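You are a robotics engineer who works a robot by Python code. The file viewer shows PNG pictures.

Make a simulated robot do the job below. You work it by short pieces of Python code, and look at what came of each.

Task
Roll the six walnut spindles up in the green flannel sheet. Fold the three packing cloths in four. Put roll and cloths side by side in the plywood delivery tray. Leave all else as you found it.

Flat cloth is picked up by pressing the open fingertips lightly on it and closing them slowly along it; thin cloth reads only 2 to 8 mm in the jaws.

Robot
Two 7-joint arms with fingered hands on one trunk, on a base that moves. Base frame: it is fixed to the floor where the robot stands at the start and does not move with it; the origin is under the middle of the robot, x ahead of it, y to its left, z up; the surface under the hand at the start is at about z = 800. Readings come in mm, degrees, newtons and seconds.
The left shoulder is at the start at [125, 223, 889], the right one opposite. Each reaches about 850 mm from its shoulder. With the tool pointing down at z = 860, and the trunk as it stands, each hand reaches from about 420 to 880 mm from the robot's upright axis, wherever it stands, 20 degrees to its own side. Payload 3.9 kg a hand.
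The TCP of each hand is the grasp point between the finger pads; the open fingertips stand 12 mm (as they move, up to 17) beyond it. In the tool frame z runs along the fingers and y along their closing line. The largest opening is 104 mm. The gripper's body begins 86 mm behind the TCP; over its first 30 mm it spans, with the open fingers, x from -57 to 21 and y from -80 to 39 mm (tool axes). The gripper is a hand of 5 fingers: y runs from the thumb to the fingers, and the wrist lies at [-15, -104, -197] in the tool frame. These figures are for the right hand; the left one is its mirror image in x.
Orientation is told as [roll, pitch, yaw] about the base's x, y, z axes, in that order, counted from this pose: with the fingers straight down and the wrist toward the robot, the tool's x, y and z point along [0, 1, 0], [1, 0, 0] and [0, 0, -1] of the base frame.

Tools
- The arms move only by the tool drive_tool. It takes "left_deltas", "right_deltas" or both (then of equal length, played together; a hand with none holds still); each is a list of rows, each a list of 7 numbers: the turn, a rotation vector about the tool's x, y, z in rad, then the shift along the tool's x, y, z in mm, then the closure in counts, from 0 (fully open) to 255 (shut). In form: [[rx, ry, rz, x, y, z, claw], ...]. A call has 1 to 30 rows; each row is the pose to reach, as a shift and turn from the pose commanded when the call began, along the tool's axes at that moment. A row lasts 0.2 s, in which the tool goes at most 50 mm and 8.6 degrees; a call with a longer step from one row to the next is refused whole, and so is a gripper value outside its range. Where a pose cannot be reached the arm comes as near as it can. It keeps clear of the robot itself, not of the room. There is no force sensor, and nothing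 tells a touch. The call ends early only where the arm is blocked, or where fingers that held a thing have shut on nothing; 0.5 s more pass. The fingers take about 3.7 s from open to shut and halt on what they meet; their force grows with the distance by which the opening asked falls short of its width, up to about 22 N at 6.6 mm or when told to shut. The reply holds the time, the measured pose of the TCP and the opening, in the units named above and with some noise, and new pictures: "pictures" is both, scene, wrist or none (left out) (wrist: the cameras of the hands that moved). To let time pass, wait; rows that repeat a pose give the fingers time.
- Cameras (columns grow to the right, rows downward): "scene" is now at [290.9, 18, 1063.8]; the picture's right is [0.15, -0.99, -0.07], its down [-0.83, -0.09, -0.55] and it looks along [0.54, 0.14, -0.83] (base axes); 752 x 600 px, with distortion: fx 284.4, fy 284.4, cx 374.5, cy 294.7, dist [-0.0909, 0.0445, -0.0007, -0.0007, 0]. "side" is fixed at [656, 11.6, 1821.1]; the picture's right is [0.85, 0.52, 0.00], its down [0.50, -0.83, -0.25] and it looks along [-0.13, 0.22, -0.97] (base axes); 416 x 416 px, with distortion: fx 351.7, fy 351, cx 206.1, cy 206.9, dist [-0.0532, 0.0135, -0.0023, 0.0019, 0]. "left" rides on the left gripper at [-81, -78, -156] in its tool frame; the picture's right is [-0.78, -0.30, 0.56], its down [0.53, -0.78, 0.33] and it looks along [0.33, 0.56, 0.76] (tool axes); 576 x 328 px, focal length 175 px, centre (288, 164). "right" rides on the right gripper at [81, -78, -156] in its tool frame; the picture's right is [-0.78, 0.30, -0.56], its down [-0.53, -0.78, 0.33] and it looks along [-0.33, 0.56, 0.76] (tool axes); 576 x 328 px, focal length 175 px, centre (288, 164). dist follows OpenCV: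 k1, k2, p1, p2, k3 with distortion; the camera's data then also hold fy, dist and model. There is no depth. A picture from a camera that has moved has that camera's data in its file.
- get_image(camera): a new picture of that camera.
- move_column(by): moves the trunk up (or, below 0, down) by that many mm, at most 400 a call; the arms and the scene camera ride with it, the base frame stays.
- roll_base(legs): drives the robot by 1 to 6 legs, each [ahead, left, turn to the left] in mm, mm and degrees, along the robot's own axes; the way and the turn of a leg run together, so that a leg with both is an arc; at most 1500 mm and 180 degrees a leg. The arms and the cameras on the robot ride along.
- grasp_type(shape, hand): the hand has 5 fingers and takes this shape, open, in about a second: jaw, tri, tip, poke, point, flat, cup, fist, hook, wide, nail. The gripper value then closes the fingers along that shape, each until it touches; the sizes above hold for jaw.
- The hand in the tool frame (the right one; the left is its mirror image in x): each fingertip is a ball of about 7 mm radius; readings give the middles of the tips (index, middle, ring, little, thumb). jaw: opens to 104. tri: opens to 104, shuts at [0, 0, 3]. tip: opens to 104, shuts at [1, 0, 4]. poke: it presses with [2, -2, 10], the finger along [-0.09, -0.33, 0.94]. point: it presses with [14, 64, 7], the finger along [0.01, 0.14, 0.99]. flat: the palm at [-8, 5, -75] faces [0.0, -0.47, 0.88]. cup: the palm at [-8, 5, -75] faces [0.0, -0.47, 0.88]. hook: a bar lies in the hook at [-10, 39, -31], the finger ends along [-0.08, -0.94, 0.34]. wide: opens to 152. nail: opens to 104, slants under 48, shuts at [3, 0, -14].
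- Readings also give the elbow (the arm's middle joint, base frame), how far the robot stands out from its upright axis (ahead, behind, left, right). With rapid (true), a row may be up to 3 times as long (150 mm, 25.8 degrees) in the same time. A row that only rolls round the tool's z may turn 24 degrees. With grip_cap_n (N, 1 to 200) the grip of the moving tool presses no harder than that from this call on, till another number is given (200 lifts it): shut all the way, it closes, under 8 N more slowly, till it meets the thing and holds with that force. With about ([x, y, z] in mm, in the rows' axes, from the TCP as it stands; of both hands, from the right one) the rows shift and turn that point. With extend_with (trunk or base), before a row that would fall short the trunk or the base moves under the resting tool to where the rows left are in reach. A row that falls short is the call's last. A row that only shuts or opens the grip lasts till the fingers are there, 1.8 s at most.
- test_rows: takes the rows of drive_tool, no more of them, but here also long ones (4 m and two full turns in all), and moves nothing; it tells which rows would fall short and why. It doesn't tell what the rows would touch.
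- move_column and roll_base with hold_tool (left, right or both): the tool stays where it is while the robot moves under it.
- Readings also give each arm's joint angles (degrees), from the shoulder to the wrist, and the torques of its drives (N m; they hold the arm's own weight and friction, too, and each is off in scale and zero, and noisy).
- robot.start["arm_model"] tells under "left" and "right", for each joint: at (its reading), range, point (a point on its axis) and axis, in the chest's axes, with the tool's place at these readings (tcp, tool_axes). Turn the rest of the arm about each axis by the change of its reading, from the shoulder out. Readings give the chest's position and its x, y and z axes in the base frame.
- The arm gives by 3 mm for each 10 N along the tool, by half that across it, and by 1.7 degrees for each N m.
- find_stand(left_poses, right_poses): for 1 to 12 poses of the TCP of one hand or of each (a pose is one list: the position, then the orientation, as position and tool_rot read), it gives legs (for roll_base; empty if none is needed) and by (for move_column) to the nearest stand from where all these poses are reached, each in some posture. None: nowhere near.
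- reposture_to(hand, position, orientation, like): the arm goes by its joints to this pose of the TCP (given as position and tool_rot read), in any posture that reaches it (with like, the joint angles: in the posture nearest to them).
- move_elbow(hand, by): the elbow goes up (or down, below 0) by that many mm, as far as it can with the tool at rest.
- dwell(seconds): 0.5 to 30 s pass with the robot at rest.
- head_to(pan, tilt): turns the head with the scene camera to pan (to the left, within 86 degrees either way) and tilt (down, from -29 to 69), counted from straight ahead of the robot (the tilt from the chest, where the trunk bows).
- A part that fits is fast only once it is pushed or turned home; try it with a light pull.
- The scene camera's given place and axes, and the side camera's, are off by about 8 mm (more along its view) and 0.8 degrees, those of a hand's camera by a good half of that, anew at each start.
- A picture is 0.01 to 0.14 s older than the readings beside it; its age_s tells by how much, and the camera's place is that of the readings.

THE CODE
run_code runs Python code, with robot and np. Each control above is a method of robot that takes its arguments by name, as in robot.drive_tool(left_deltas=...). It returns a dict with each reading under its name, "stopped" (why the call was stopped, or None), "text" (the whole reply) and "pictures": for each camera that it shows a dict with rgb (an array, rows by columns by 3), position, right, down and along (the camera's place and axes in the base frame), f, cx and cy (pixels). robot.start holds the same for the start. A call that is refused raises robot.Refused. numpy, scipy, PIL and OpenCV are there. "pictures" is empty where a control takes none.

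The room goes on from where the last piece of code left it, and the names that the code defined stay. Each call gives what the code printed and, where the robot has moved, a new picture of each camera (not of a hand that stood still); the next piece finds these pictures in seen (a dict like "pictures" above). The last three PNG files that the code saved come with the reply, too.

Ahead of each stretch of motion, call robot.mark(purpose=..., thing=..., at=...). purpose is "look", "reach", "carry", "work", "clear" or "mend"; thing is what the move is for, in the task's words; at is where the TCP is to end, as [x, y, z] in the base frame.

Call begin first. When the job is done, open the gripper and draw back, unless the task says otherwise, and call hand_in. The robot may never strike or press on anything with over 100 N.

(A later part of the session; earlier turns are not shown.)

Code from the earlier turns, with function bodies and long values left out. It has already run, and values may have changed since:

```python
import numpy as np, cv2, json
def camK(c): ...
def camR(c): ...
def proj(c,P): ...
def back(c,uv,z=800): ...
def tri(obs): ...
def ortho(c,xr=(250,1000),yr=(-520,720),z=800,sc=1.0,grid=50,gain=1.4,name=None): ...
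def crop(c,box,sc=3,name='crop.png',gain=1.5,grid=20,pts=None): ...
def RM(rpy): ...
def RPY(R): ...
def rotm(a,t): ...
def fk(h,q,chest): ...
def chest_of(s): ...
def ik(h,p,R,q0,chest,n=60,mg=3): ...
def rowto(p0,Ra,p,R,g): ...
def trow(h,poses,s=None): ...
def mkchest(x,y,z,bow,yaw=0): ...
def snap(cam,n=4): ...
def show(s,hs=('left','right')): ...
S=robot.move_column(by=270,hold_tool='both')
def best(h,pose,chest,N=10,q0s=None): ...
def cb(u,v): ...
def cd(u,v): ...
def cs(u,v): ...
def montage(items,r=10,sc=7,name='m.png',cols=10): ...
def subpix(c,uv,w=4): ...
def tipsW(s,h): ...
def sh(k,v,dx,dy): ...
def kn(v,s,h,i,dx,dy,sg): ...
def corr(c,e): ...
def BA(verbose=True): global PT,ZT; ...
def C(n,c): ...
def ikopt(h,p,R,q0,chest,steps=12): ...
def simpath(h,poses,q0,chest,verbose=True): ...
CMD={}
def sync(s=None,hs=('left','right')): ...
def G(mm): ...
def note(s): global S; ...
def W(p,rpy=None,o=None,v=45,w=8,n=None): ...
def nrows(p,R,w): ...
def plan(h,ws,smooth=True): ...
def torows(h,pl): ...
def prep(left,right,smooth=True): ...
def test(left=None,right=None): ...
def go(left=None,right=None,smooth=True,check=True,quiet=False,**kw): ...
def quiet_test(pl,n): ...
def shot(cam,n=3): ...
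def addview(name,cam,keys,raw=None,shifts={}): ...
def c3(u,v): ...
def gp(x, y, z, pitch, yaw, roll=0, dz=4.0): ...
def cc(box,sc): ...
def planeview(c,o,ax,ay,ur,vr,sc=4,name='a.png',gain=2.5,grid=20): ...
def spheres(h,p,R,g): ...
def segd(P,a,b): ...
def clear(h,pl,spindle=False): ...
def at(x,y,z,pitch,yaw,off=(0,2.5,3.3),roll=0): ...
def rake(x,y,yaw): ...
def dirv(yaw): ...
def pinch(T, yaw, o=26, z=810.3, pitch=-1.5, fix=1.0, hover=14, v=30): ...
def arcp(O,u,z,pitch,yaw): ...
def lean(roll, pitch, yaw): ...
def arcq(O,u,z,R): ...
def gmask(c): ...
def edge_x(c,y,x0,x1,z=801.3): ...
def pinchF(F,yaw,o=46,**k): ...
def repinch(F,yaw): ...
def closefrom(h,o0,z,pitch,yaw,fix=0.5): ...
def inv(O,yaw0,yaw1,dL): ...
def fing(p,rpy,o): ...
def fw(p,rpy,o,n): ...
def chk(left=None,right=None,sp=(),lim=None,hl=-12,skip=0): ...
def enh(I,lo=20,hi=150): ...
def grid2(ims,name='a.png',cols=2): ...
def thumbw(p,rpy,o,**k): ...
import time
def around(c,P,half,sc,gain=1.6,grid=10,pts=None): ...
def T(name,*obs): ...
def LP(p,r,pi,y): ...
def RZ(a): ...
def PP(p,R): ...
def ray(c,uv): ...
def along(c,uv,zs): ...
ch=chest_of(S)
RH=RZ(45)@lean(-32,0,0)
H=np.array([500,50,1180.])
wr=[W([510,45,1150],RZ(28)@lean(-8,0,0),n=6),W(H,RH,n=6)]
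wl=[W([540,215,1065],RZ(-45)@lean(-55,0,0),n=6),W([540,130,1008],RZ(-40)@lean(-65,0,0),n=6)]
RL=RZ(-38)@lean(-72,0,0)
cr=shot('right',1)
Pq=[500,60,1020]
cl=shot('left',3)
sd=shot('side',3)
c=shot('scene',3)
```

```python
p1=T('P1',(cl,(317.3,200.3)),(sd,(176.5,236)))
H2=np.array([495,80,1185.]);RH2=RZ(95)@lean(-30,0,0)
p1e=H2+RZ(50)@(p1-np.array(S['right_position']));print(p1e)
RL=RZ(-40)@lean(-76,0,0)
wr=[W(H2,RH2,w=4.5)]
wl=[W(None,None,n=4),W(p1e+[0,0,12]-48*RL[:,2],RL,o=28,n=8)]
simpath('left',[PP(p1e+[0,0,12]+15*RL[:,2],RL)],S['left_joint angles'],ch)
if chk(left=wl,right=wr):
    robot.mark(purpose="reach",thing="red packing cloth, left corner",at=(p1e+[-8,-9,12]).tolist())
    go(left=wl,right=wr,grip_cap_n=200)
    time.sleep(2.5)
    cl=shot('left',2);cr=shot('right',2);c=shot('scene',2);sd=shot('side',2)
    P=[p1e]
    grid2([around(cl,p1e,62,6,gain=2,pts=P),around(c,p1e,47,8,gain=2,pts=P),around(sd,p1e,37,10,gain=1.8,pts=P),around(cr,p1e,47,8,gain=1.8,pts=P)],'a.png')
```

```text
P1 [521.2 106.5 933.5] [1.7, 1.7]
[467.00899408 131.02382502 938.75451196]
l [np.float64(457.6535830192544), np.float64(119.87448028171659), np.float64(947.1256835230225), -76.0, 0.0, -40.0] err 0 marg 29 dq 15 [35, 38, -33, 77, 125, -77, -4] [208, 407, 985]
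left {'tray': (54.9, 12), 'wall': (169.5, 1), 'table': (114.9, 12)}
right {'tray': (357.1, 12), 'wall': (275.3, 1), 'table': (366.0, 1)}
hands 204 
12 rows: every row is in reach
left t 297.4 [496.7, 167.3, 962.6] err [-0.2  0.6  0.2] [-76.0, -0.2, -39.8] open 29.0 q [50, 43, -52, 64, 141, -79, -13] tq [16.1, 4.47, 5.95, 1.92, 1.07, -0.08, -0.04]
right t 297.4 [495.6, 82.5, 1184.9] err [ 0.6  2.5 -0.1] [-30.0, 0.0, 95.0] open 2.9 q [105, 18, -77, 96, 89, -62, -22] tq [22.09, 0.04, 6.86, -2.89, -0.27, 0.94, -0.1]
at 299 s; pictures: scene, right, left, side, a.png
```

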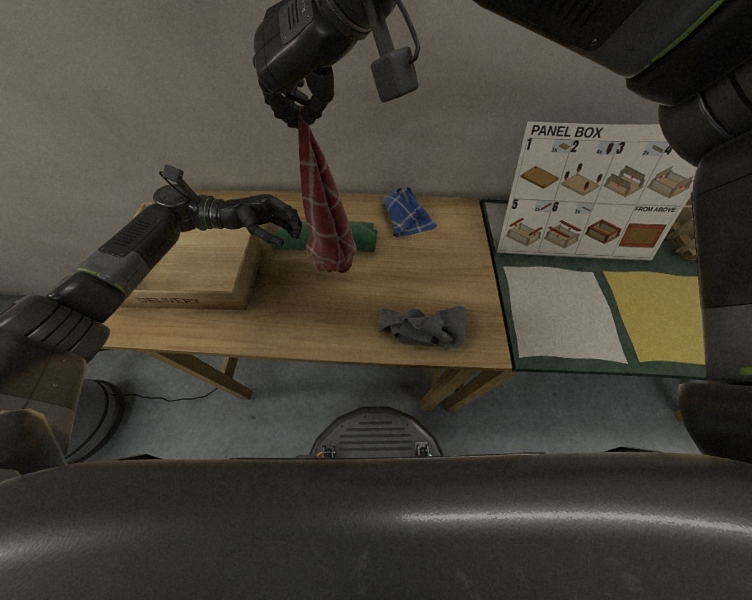

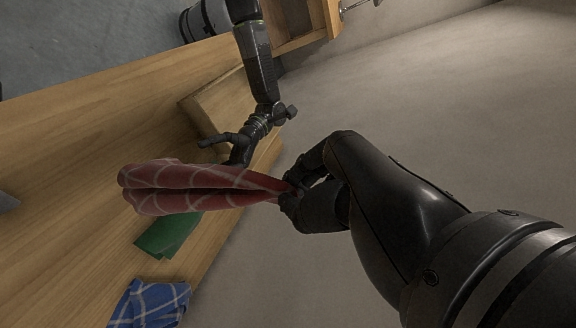

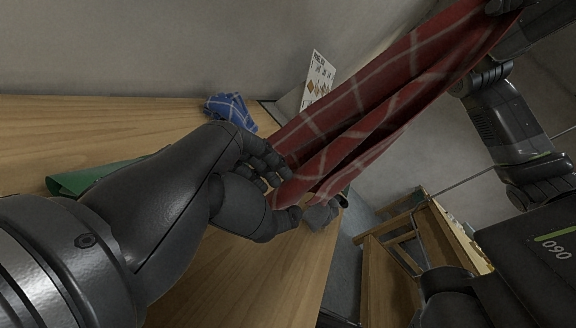

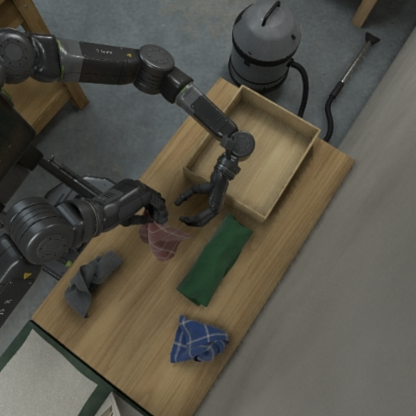

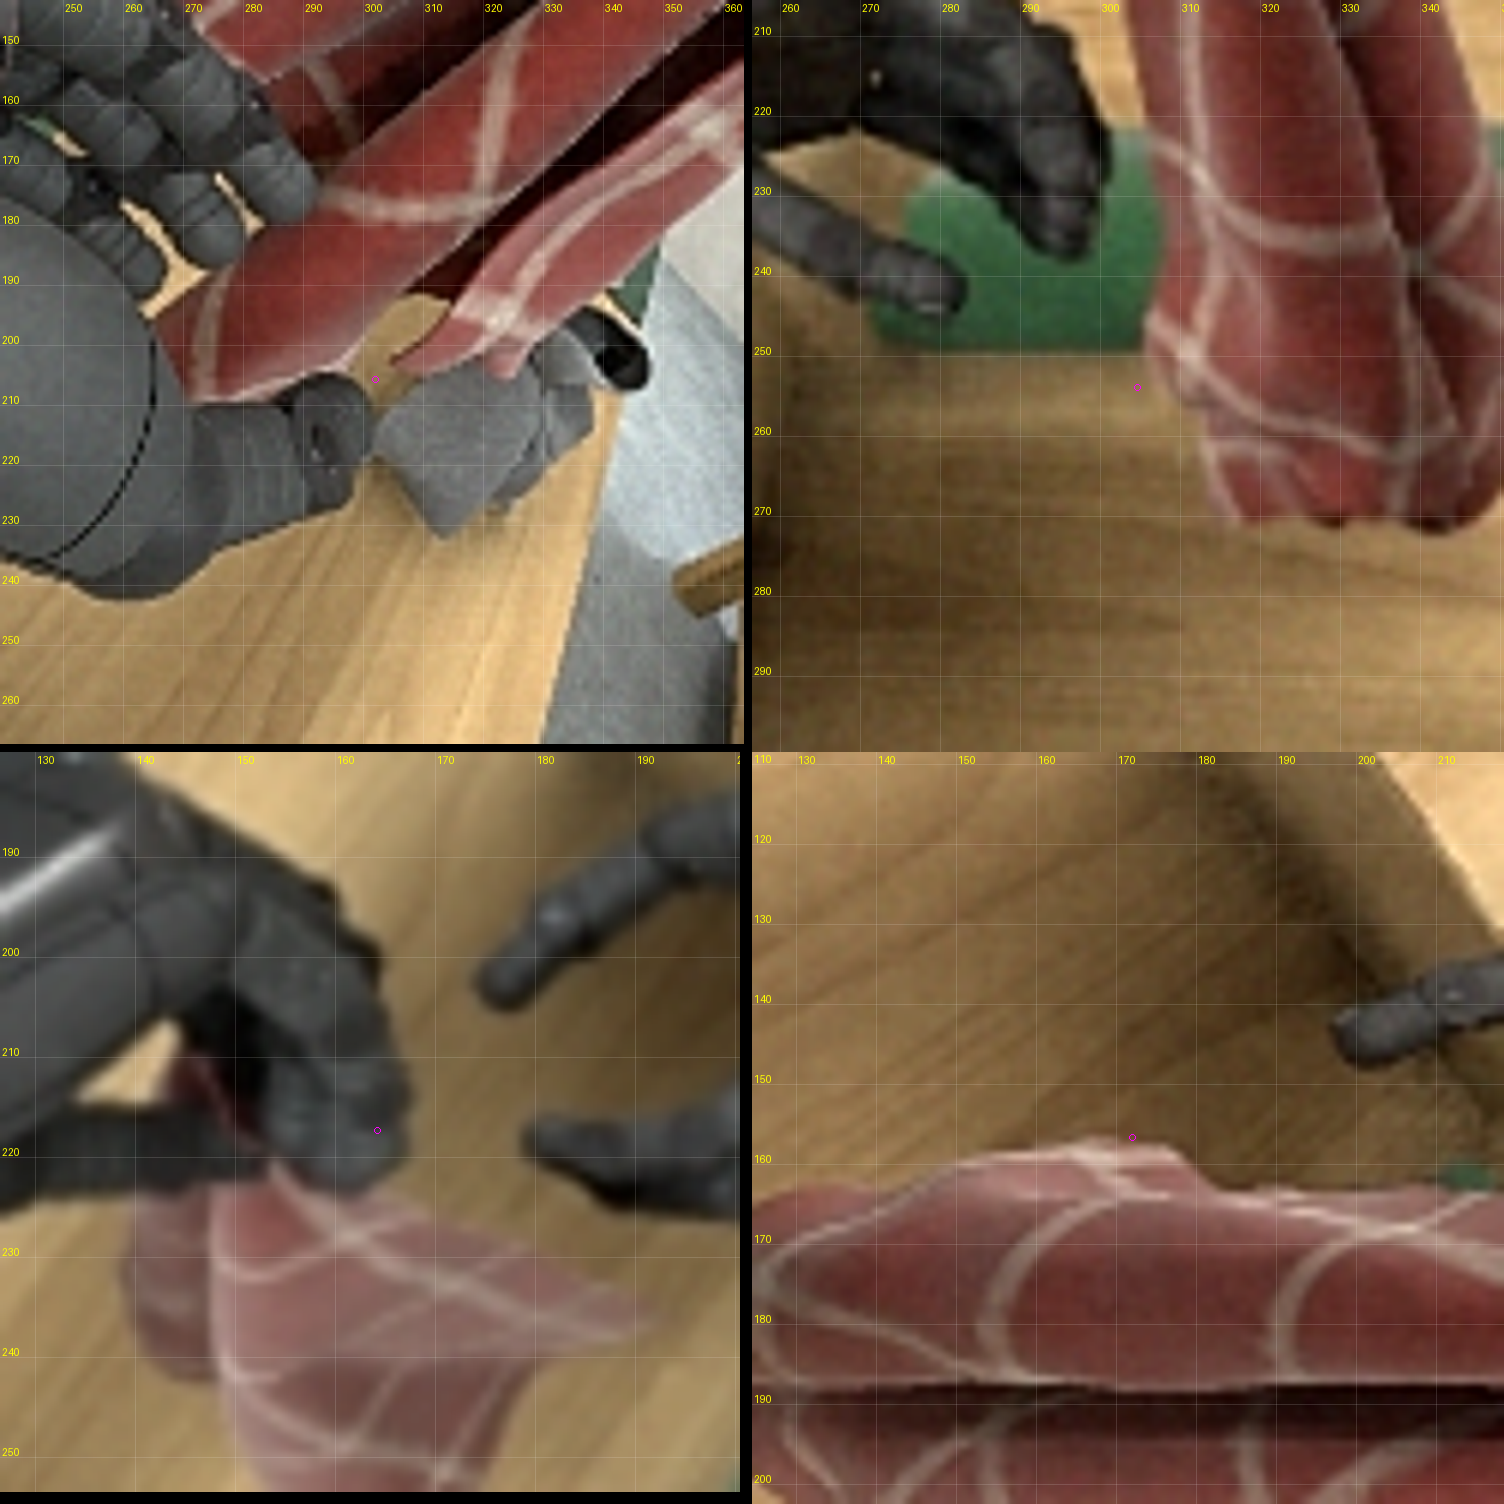

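```python
cl=shot('left',2);cr=shot('right',2);c=shot('scene',2)
grid2([crop(cl,(280,150,373,243),sc=8,name=None,gain=2,grid=10),crop(c,(290,220,340,270),sc=15,name=None,gain=2,grid=10)],'a.png')
xa=T('xa',(cl,(323.5,195)),(c,(310.7,249.5)),(cr,(168,159.5)))
xb=T('xb',(cl,(357,162.5)),(c,(313,230)))
p1=T('P1',(cl,(304,203.5)),(c,(305.5,248)))
p1=T('P1',(cl,(304,203.5)),(cr,(178,159)))
print(np.linalg.norm(xa-xb),np.linalg.norm(xa-p1),(xa-CMD['left'][0])@RL,(p1-CMD['left'][0])@RL,(xb-CMD['left'][0])@RL)
```

```text
xa [457.8 113.7 962.9] [0.7, 0.3, 0.4]
xb [ 459.4   98.9 1017.1] [2.3, 2.3]
P1 [471.3 130.4 946.3] [4.1, 4.1]
P1 [471.7 133.3 946.4] [3.0, 3.0]
56.15187622820137 29.226416052918317 [-16.48288831   4.07532179  63.71893131] [ 5.38276518  2.08142107 44.42901289] [-71.50384666  14.82942573  60.54456623]
at 299 s; pictures: a.png
```

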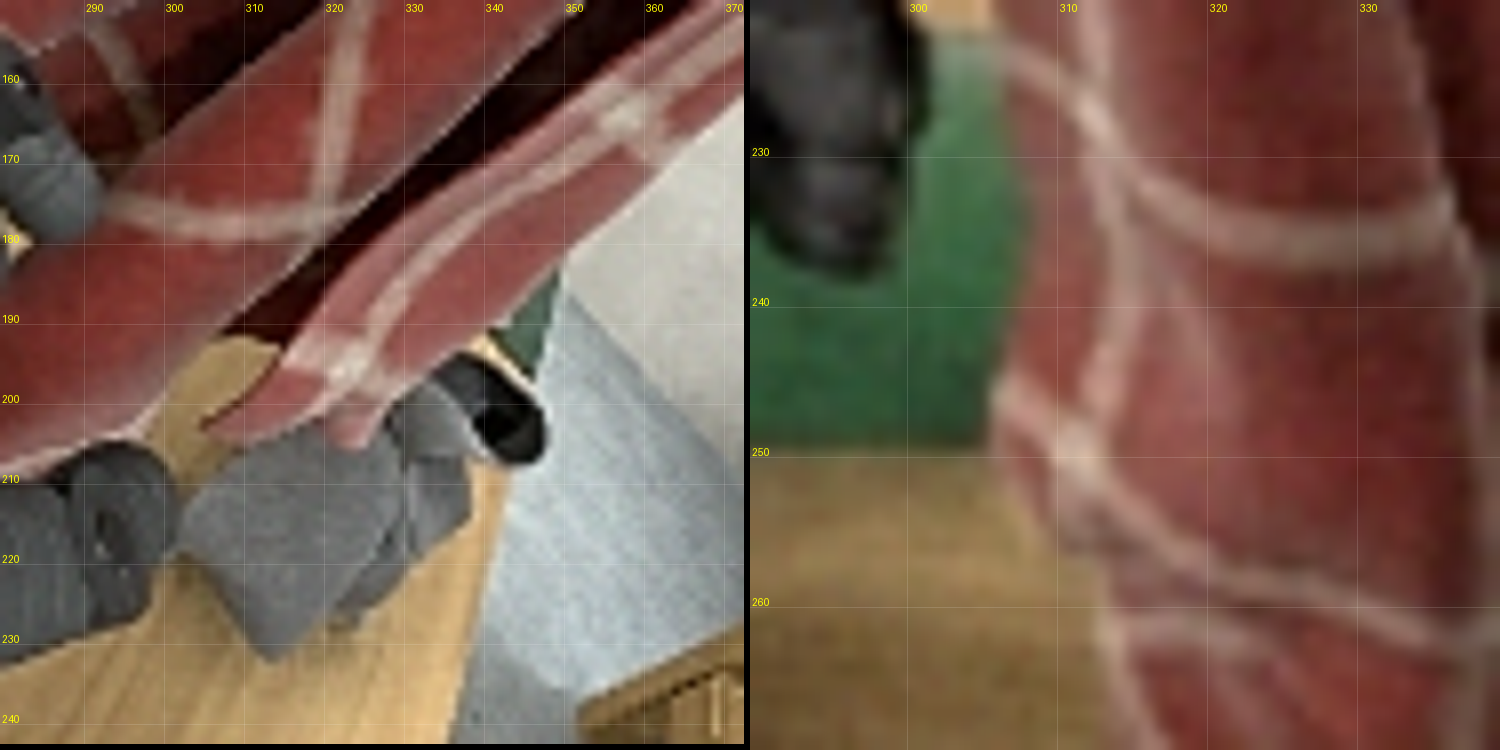

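```python
Gl=CMD['left'][0]+RL@np.array([-10.5,1.5,56.5])
wl=[W(Gl,RL,o=26,v=12)]
if chk(left=wl):
    go(left=wl,grip_cap_n=200)
    go(left=[W(Gl,RL,o=0,n=1)],smooth=False,grip_cap_n=200)
    cl=shot('left',2);c=shot('scene',2)
    grid2([crop(cl,(220,120,370,270),sc=5,name=None,gain=2,grid=10),around(c,Gl,37,10,gain=2)],'a.png')
```

```text
left {'tray': (54.6, 1), 'wall': (240.8, 1), 'table': (111.4, 5)}
hands 179 
5 rows: every row is in reach
left t 300.6 [461.2, 122.0, 959.6] err [-0.   0.2  0.7] [-76.0, -0.2, -39.9] open 28.3 q [44, 46, -51, 78, 140, -68, -10] tq [14.37, 5.31, 6.44, 2.18, 1.06, 0.01, -0.05]
left t 303.1 [461.3, 122.3, 959.5] err [0.1 0.5 0.6] [-76.0, -0.2, -39.9] open 0.0 q [44, 46, -51, 78, 140, -68, -10] tq [14.5, 4.88, 6.26, 2.33, 1.03, 0.11, -0.02]
at 304 s; pictures: scene, left, side, a.png
```

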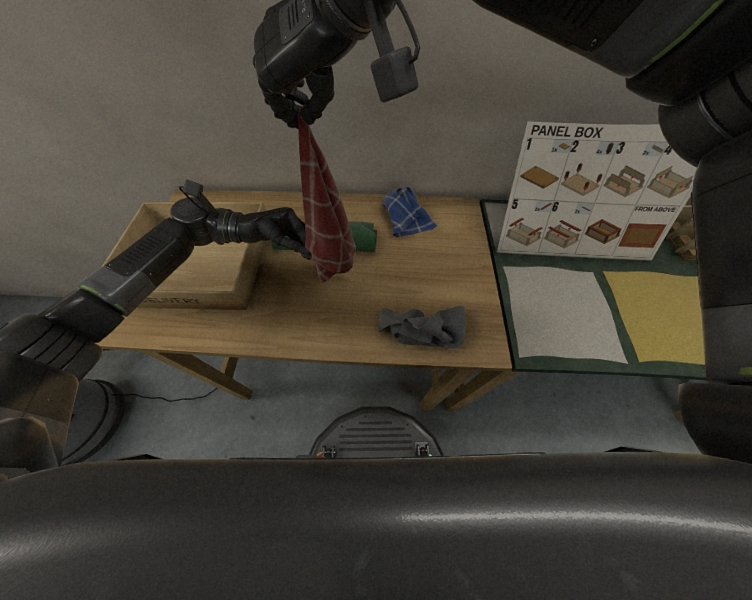

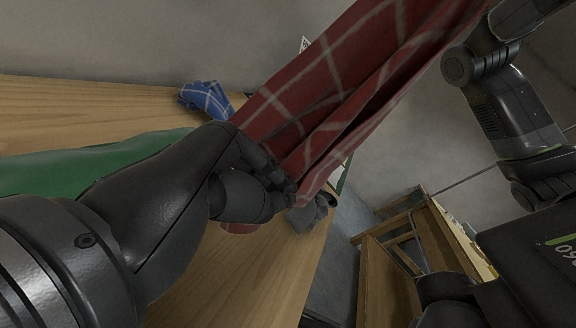

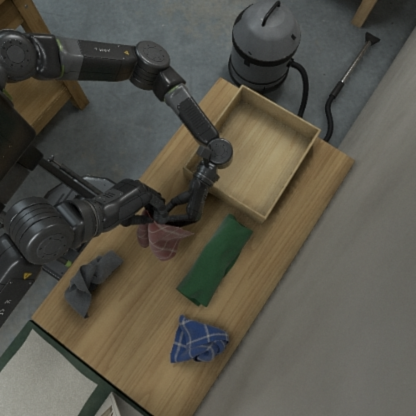

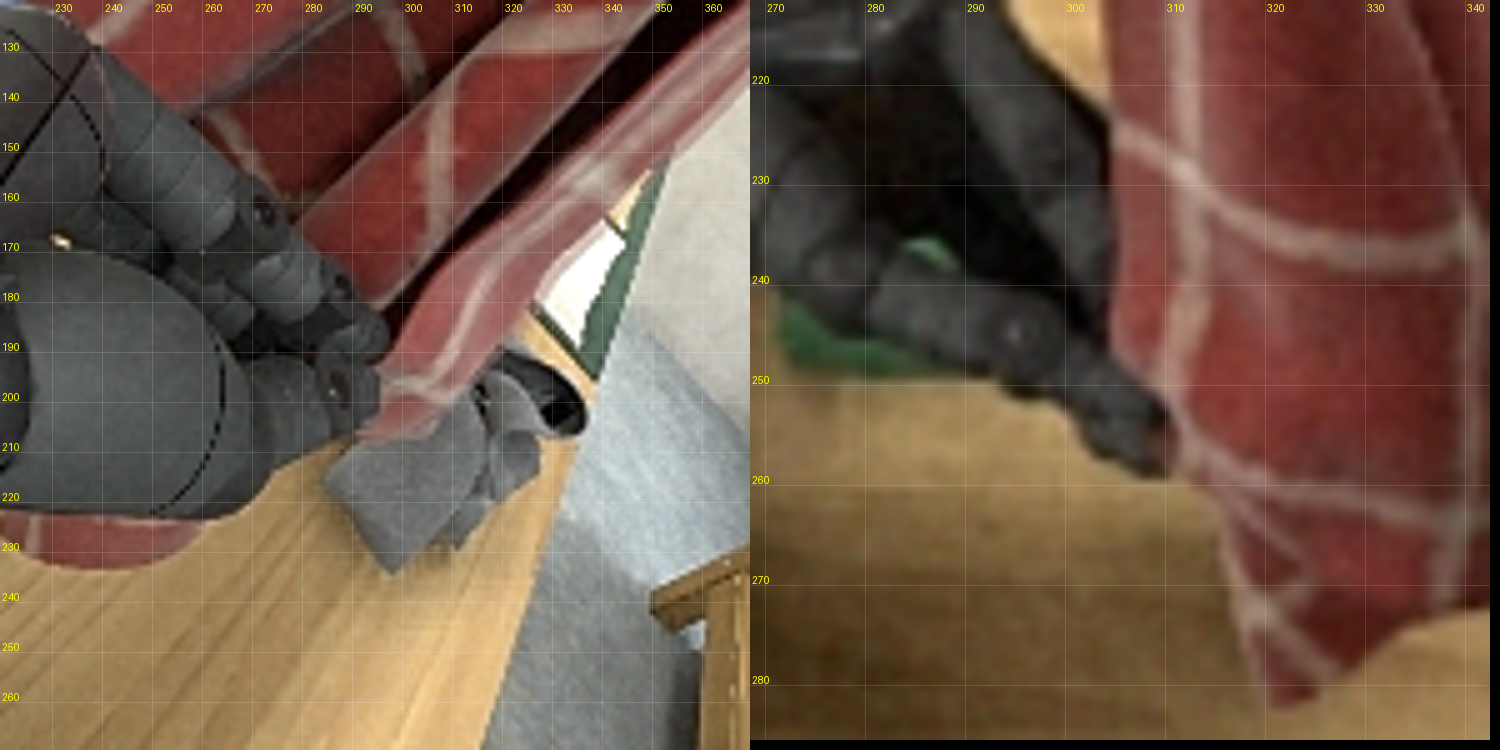

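```python
time.sleep(1)
cl=shot('left',2);cr=shot('right',2);c=shot('scene',2);sd=shot('side',2)
Gl=CMD['left'][0]
grid2([crop(cl,(250,130,375,255),sc=6,name=None,gain=2,grid=10),around(c,Gl,37,10,gain=2),around(cr,Gl,47,8,gain=2),around(sd,Gl,37,10,gain=2)],'a.png')
```

```text
at 304 s; pictures: a.png
```

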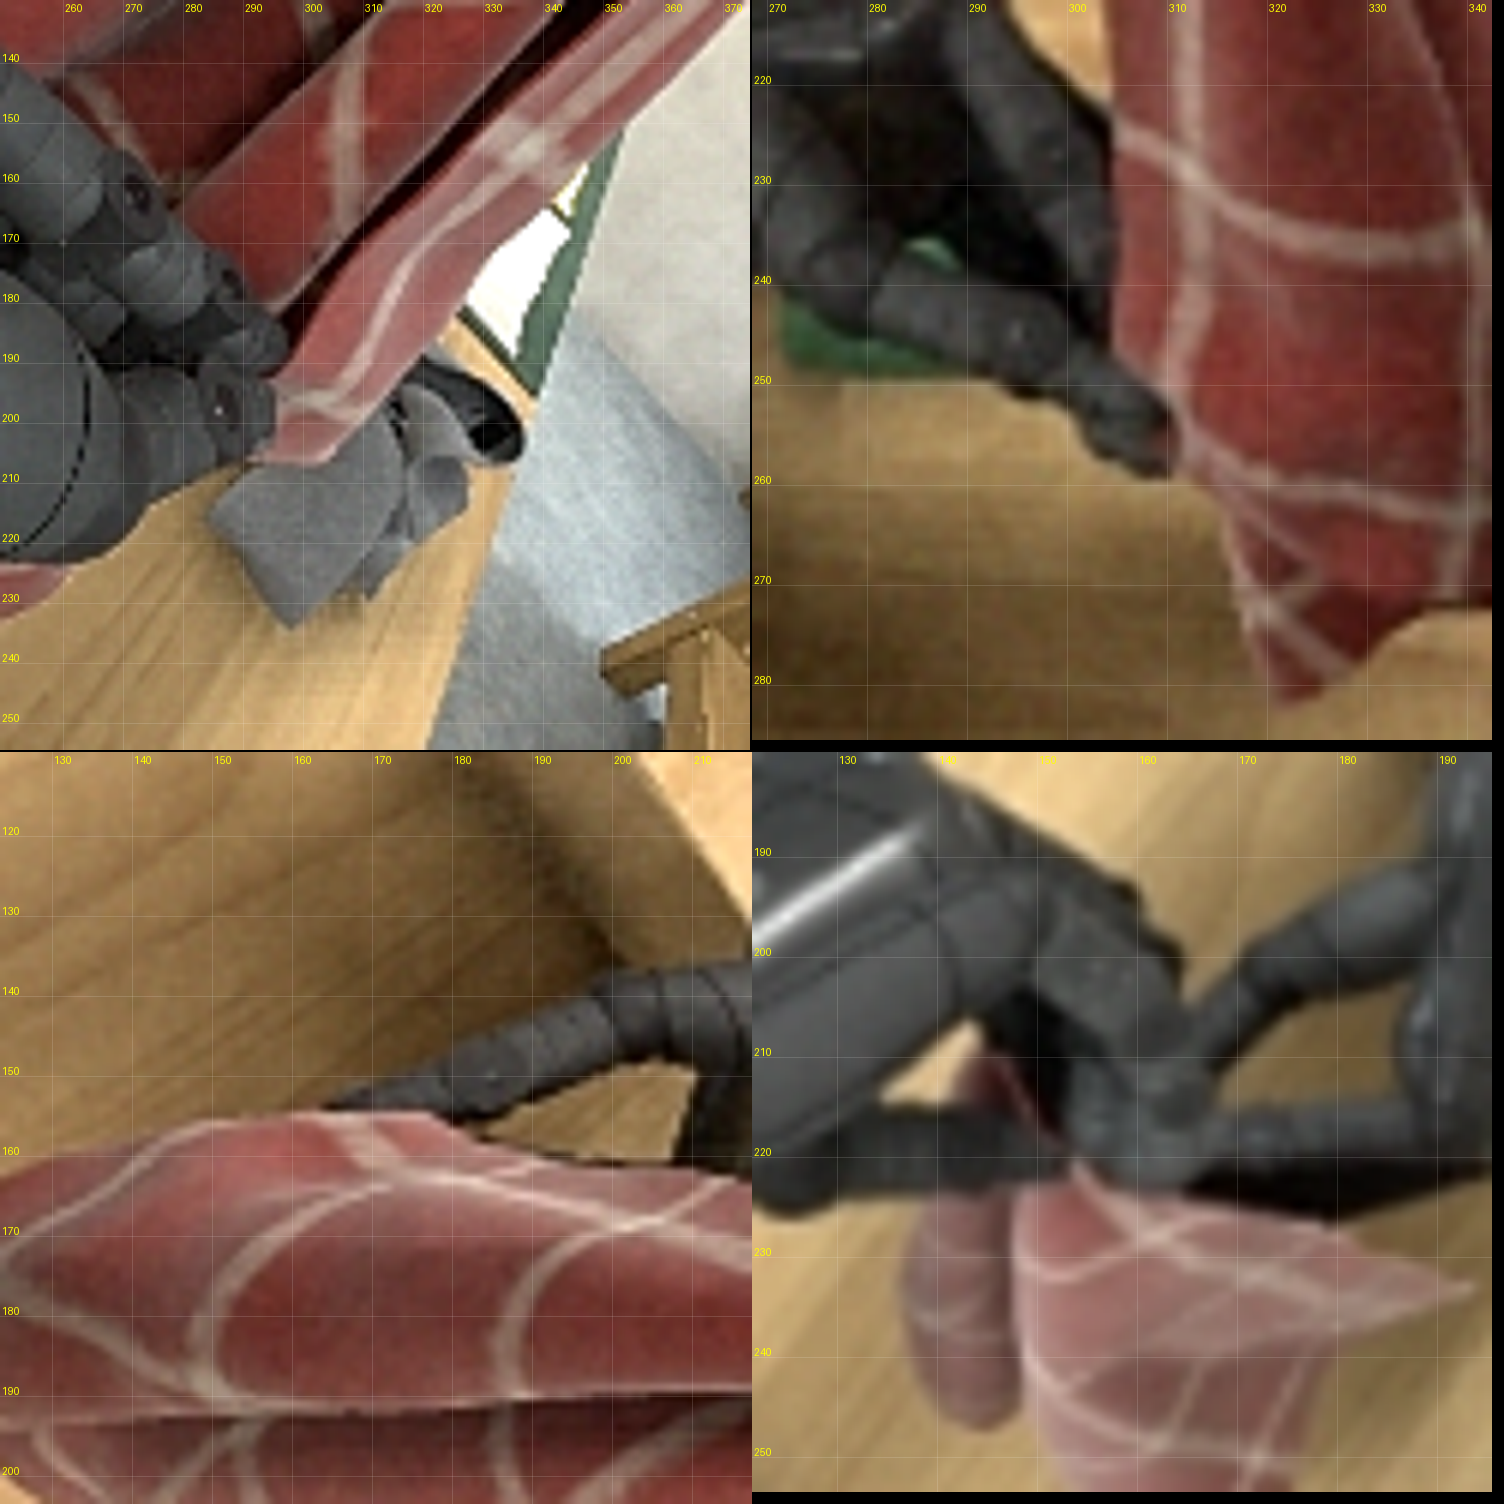

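```python
xa=T('xa',(cl,(307,196.5)),(c,(310.7,253)),(cr,(168.5,159)))
xb=T('xb',(cl,(337,155)),(c,(312,229)))
tp=np.array(S['left_position'])
print((xa-tp)@RL,(xb-tp)@RL,S['left_fingertips'])
print(proj(cl,tipsW(S,'left')).round(1),proj(c,tipsW(S,'left')).round(1),proj(cr,tipsW(S,'left')).round(1))
print((cl['position']-tp)@RL)
```

```text
xa [448.8 112.2 968.7] [4.8, 3.0, 7.1]
xb [ 456.2  100.8 1019. ] [0.6, 0.6]
[-12.72396016  -3.09158496  13.05543019] [-62.46702729   9.92725876   4.71974783] [[-6.3, 2.1, 3.7], [10.5, -2.2, 2.8], [28.0, 0.5, 0.6], [41.4, 1.4, -12.2], [0.4, -4.9, 2.8]]
[[293.2 189.6]
 [281.5 200.7]
 [267.3 205.6]
 [250.  208.8]
 [289.7 198.4]] [[308.7 248.3]
 [307.  253.7]
 [307.4 256.5]
 [303.4 255.4]
 [305.8 252. ]] [[170.9 158.6]
 [168.7 156.3]
 [167.8 158. ]
 [174.  158.1]
 [170.  154.6]]
[ -76.35269846  -76.18166248 -147.251351  ]
at 304 s; pictures: none, as the robot has not moved
```

```python
print(S['right_fingertips'],S['right_opening'])
robot.mark(purpose="work",thing="red packing cloth",at=[500,235,1100])
go(left=[W(CMD['left'][0]+[18,32,12],v=10)],grip_cap_n=200)
cl=shot('left',1);c=shot('scene',1)
Gl=CMD['left'][0]
grid2([crop(cl,(240,130,365,255),sc=6,name=None,gain=2,grid=10),around(c,Gl,37,10,gain=2)],'a.png')
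print(S['left_fingertips'])
```

```text
[[4.8, 9.6, 3.4], [-11.4, 6.5, 3.8], [-28.0, 4.6, 0.3], [-42.1, 5.5, -12.4], [-1.2, 0.9, -0.4]] 2.9
left t 305.3 [479.7, 154.7, 971.4] err [0.5 0.9 0.5] [-76.0, -0.2, -39.9] open 0.0 q [48, 46, -52, 72, 142, -74, -11] tq [15.27, 5.52, 6.44, 1.95, 1.1, -0.02, 0.05]
[[-6.3, 2.1, 3.7], [10.5, -2.2, 2.8], [28.0, 0.5, 0.6], [41.4, 1.4, -12.2], [0.4, -4.9, 2.8]]
at 306 s; pictures: scene, left, side, a.png
```

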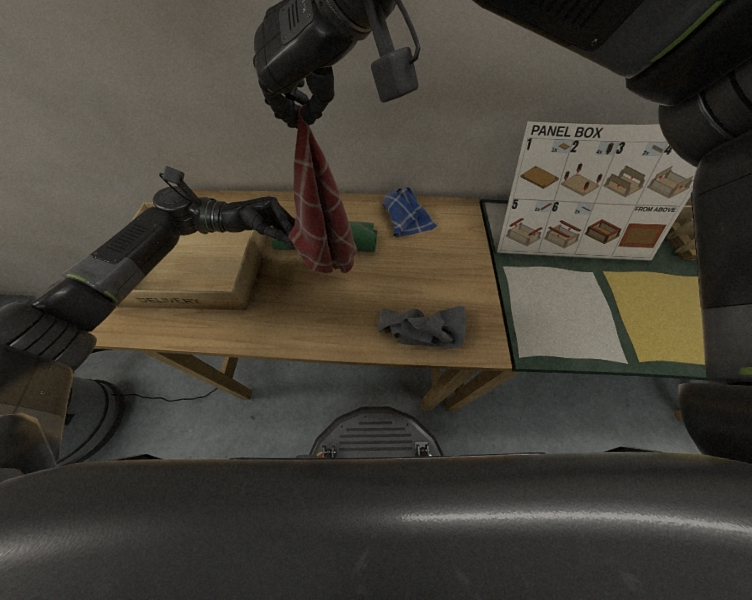

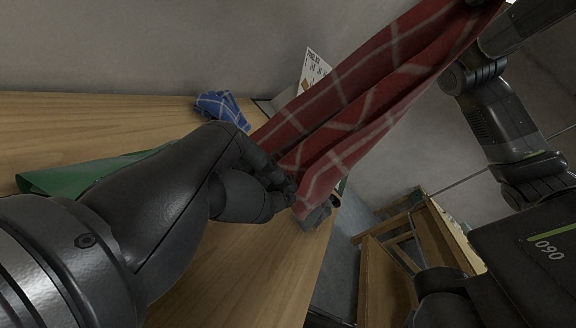

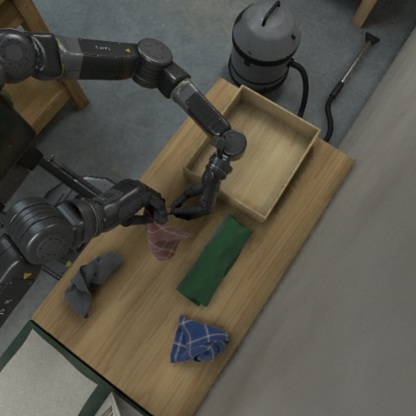

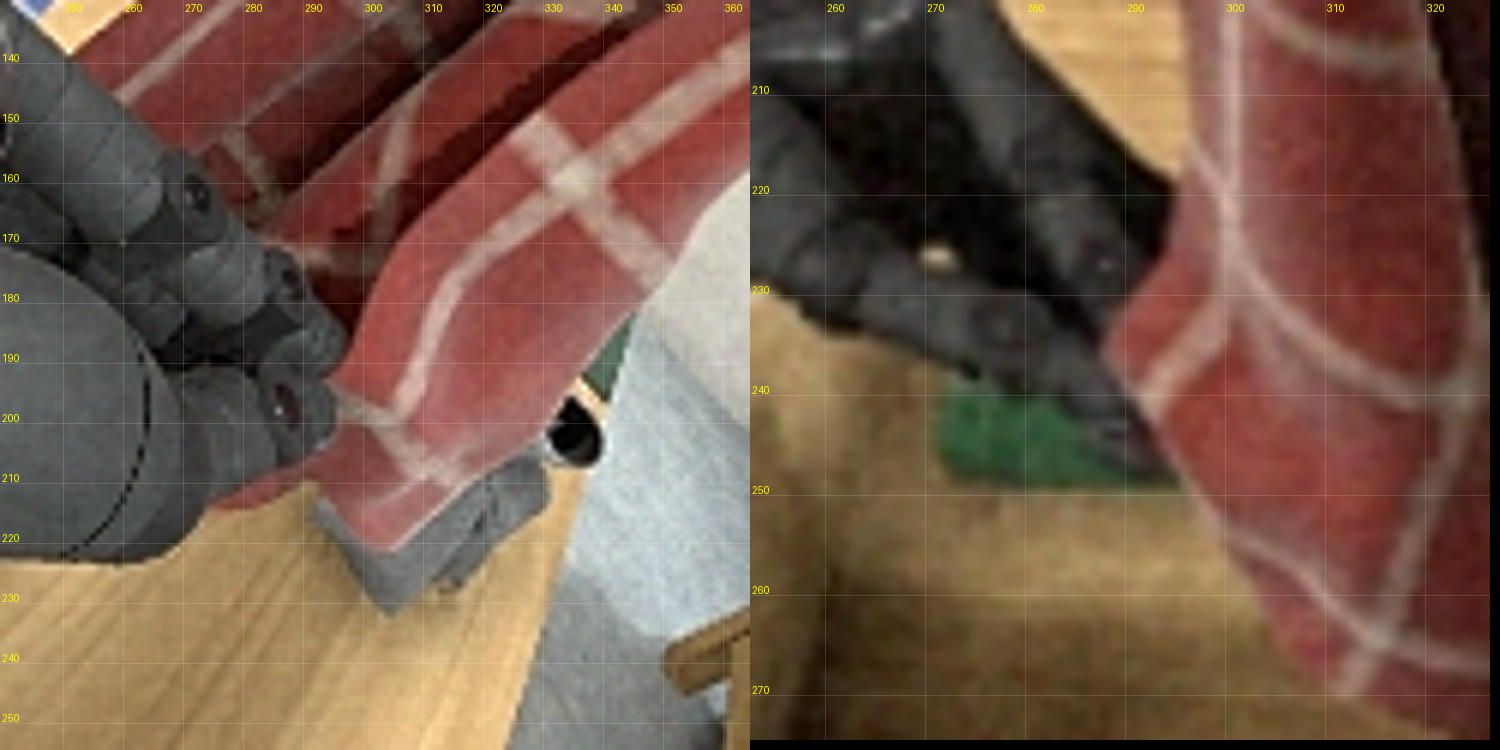

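```python
wl=[W([520,200,1030],RZ(-25)@lean(-45,0,0),n=7),W([545,213,1085],lean(-10,0,-10),n=7)]
wr=[W([520,45,1160],RZ(52)@lean(-12,0,0),n=7),W([545,-10,1085],lean(10,0,10),n=7)]
pl,n=prep(wl,wr);print([round(np.linalg.norm(a[0]-b[0])) for a,b in zip(pl['left'],pl['right'])])
if chk(left=wl,right=wr):
    go(left=wl,right=wr,grip_cap_n=200)
    time.sleep(2.5)
    cl=shot('left',1);cr=shot('right',1);c=shot('scene',1)
    crop(c,(200,130,430,330),sc=5,name='a.png',gain=2,grid=20)
    grid2([crop(cl,(250,60,500,328),sc=3,name=None,gain=1.7,grid=20),crop(cr,(70,60,320,328),sc=3,name=None,gain=1.6,grid=20)],'b.png')
```

```text
[220, 214, 209, 205, 203, 202, 202, 199, 198, 199, 202, 207, 214, 223]
left {'tray': (77.7, 1), 'wall': (234.0, 9), 'table': (129.4, 1)}
right {'tray': (347.9, 13), 'wall': (216.9, 14), 'table': (271.7, 14)}
hands 78 
14 rows: every row is in reach
left t 312.8 [545.1, 213.8, 1085.4] err [0.1 0.8 0.4] [-10.1, -1.7, -9.6] open 0.0 q [84, 58, -66, 107, 74, -72, 42] tq [14.4, 0.96, 7.36, -0.75, -0.31, 0.84, -0.01]
right t 312.8 [545.0, -8.3, 1084.9] err [ 0.   1.7 -0.1] [9.6, -1.9, 9.8] open 2.9 q [100, 27, -87, 102, 66, -72, 72] tq [24.54, 0.74, 6.87, -1.34, -0.62, 0.38, -0.11]
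at 315 s; pictures: scene, right, left, side, a.png, b.png
```

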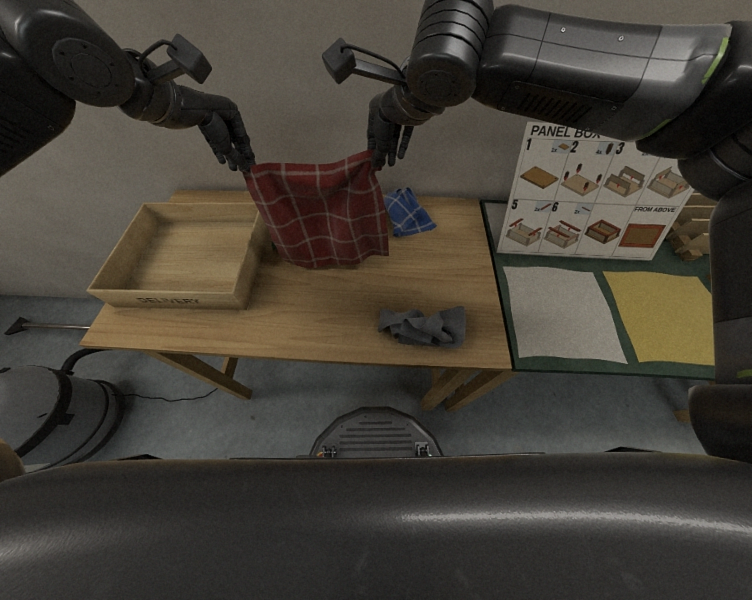

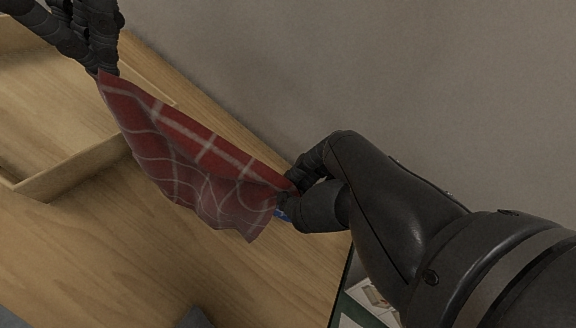

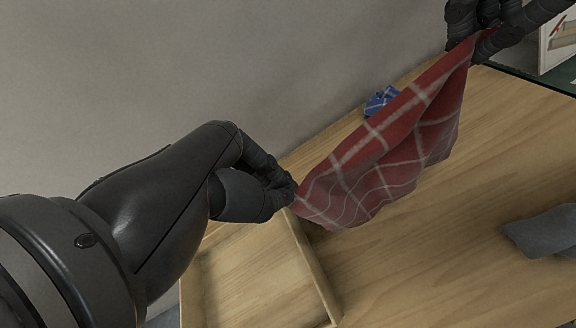

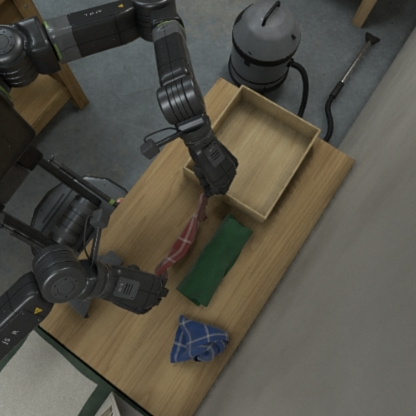

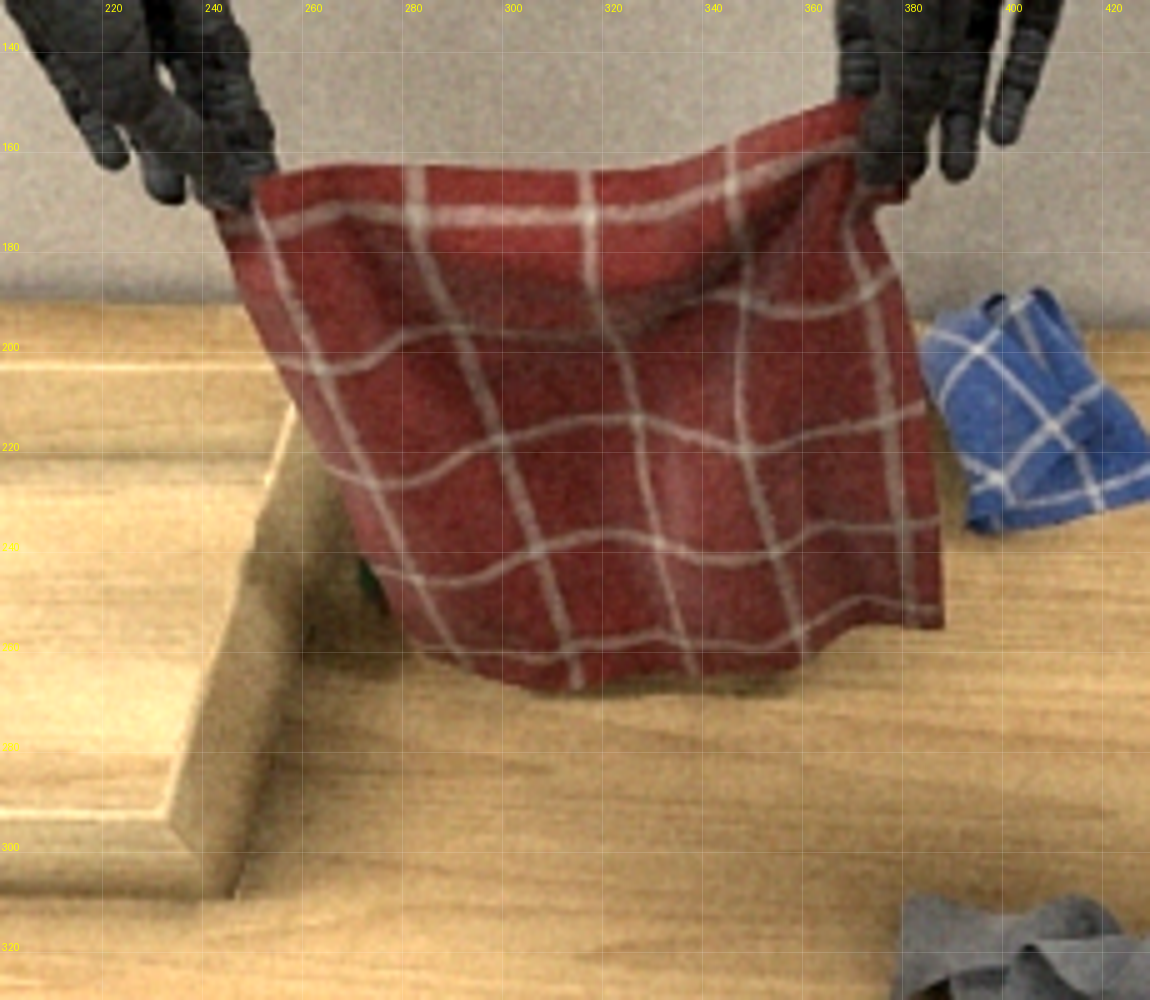

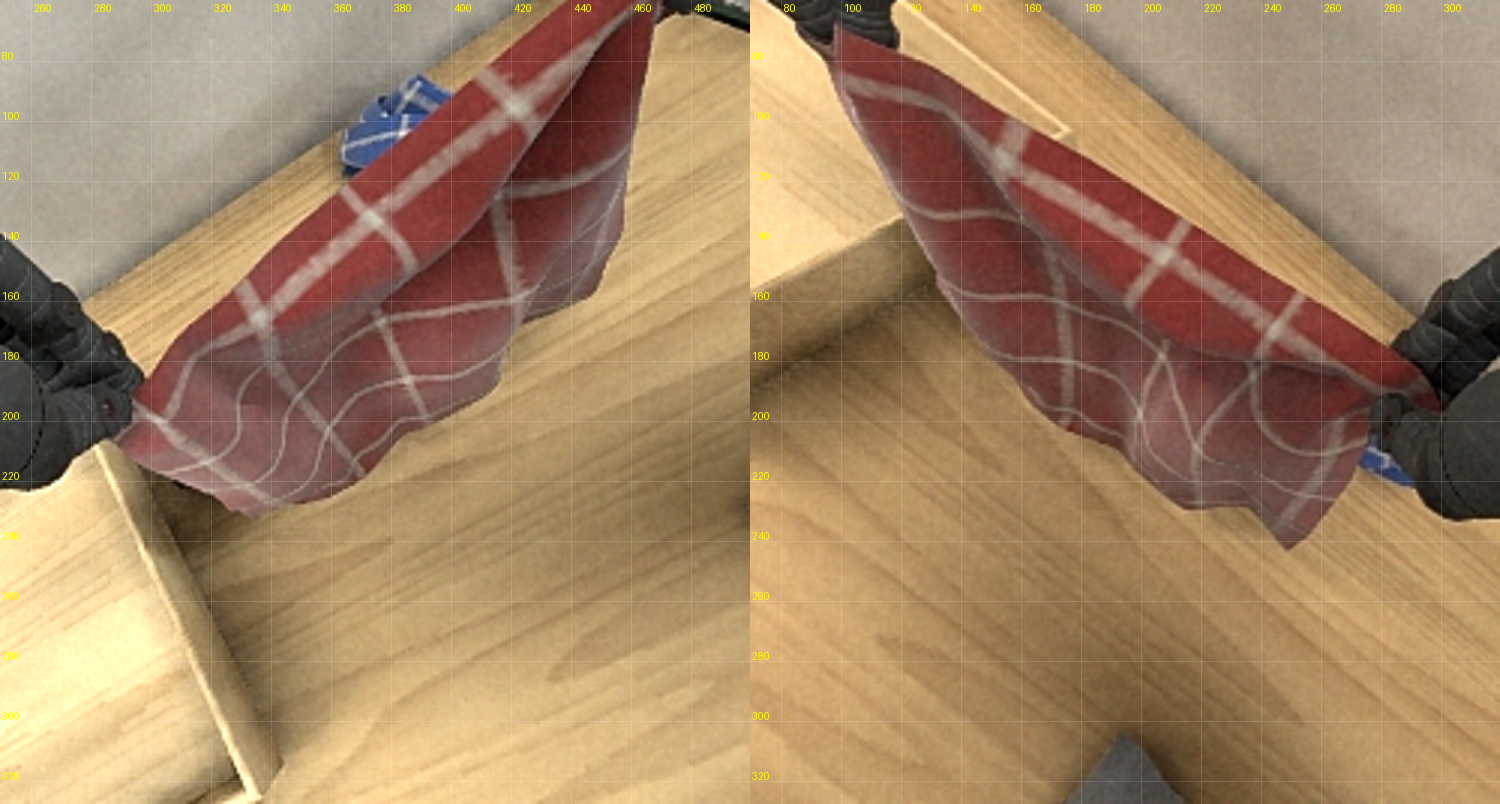

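```python
t0=T('t0',(c,(253,175)),(cl,(303,200)),(cr,(101,88)))
t1=T('t1',(c,(283,172.5)),(cl,(336,166)),(cr,(154,114)))
t2=T('t2',(c,(317,172.5)),(cl,(374,133)),(cr,(208,145)))
t3=T('t3',(c,(346,167)),(cl,(421,96)),(cr,(245,170)))
e1=T('e1',(c,(282.5,162.5)),(cl,(329,153.5)),(cr,(160,99.5)))
b4=T('BR corner',(c,(388,255.3)),(cr,(249,242.5)))
b1=T('b1 edge',(c,(315,267.3)),(cl,(371,218)),(cr,(174,203)))
b3=T('b3 edge',(c,(360.5,262)),(cr,(218,229.5)))
m1=T('m1',(c,(291.5,195)),(cl,(340,183)))
print([round(np.linalg.norm(a-b),1) for a,b in((t0,t1),(t1,t2),(t2,t3),(t3,tipsW(S,'right')[4]),(t0,tipsW(S,'left')[4]),(e1,t1),(e1,b1))])
```

```text
t0 [ 534.4  202.3 1071. ] [2.0, 1.7, 2.7]
t1 [ 545.6  153.4 1068. ] [1.2, 1.3, 1.6]
t2 [ 557.8   95.7 1057.8] [0.8, 0.7, 1.0]
t3 [ 552.7   42.5 1072. ] [0.8, 1.1, 1.5]
e1 [ 554.9  152.6 1082.3] [1.4, 1.1, 1.2]
BR corner [537.3 -41.9 844.4] [1.2, 1.2]
b1 edge [526.5 136.7 812.7] [1.3, 0.7, 1.4]
b3 edge [527.4  25.8 831.3] [0.6, 0.6]
m1 [ 553.8  154.9 1010.2] [3.1, 3.1]
[np.float64(50.3), np.float64(59.7), np.float64(55.4), np.float64(52.2), np.float64(19.7), np.float64(17.1), np.float64(271.6)]
at 315 s; pictures: none, as the robot has not moved
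```

```python
RLs=lean(-10,0,-10);RRs=lean(10,0,10)
path=[(572,1078,3),(560,1062,2),(535,1042,2),(418,928,9)]
wl=[W([x,215,z],RLs,n=n) for x,z,n in path]
wr=[W([x,-22,z-22],RRs,n=n) for x,z,n in path]
if chk(left=wl,right=wr):
    robot.mark(purpose="work",thing="red packing cloth",at=[418,215,928])
    go(left=wl,right=wr,grip_cap_n=200)
    cl=shot('left',2);cr=shot('right',2);c=shot('scene',2);sd=shot('side',2)
    ortho(sd,xr=(330,680),yr=(-120,320),z=801,sc=2.5,name='a.png',gain=1.8)
    grid2([crop(cl,(200,0,500,300),sc=2.5,name=None,gain=1.7,grid=20),crop(cr,(70,0,370,300),sc=2.5,name=None,gain=1.6,grid=20)],'b.png')
    crop(c,(200,200,430,360),sc=5,name='c.png',gain=2,grid=20)
```

```text
left {'tray': (58.8, 16), 'wall': (208.2, 3), 'table': (114.7, 16)}
right {'tray': (298.4, 16), 'wall': (189.3, 3), 'table': (92.7, 16)}
hands 83 
16 rows: every row is in reach
left t 319.3 [419.1, 216.5, 927.2] err [ 1.1  1.5 -0.8] [-10.1, -1.7, -9.7] open 0.0 q [59, 75, -72, 133, 48, -55, 61] tq [8.6, 4.64, 6.19, 0.81, -0.52, 0.69, 0.02]
right t 319.3 [418.1, -20.4, 905.8] err [ 0.1  1.6 -0.2] [9.6, -1.5, 9.8] open 2.9 q [80, 32, -100, 126, 34, -75, 98] tq [20.34, 0.46, 5.85, 1.55, -0.65, 0.26, -0.15]
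at 320 s; pictures: scene, right, left, side, a.png, b.png, c.png
```

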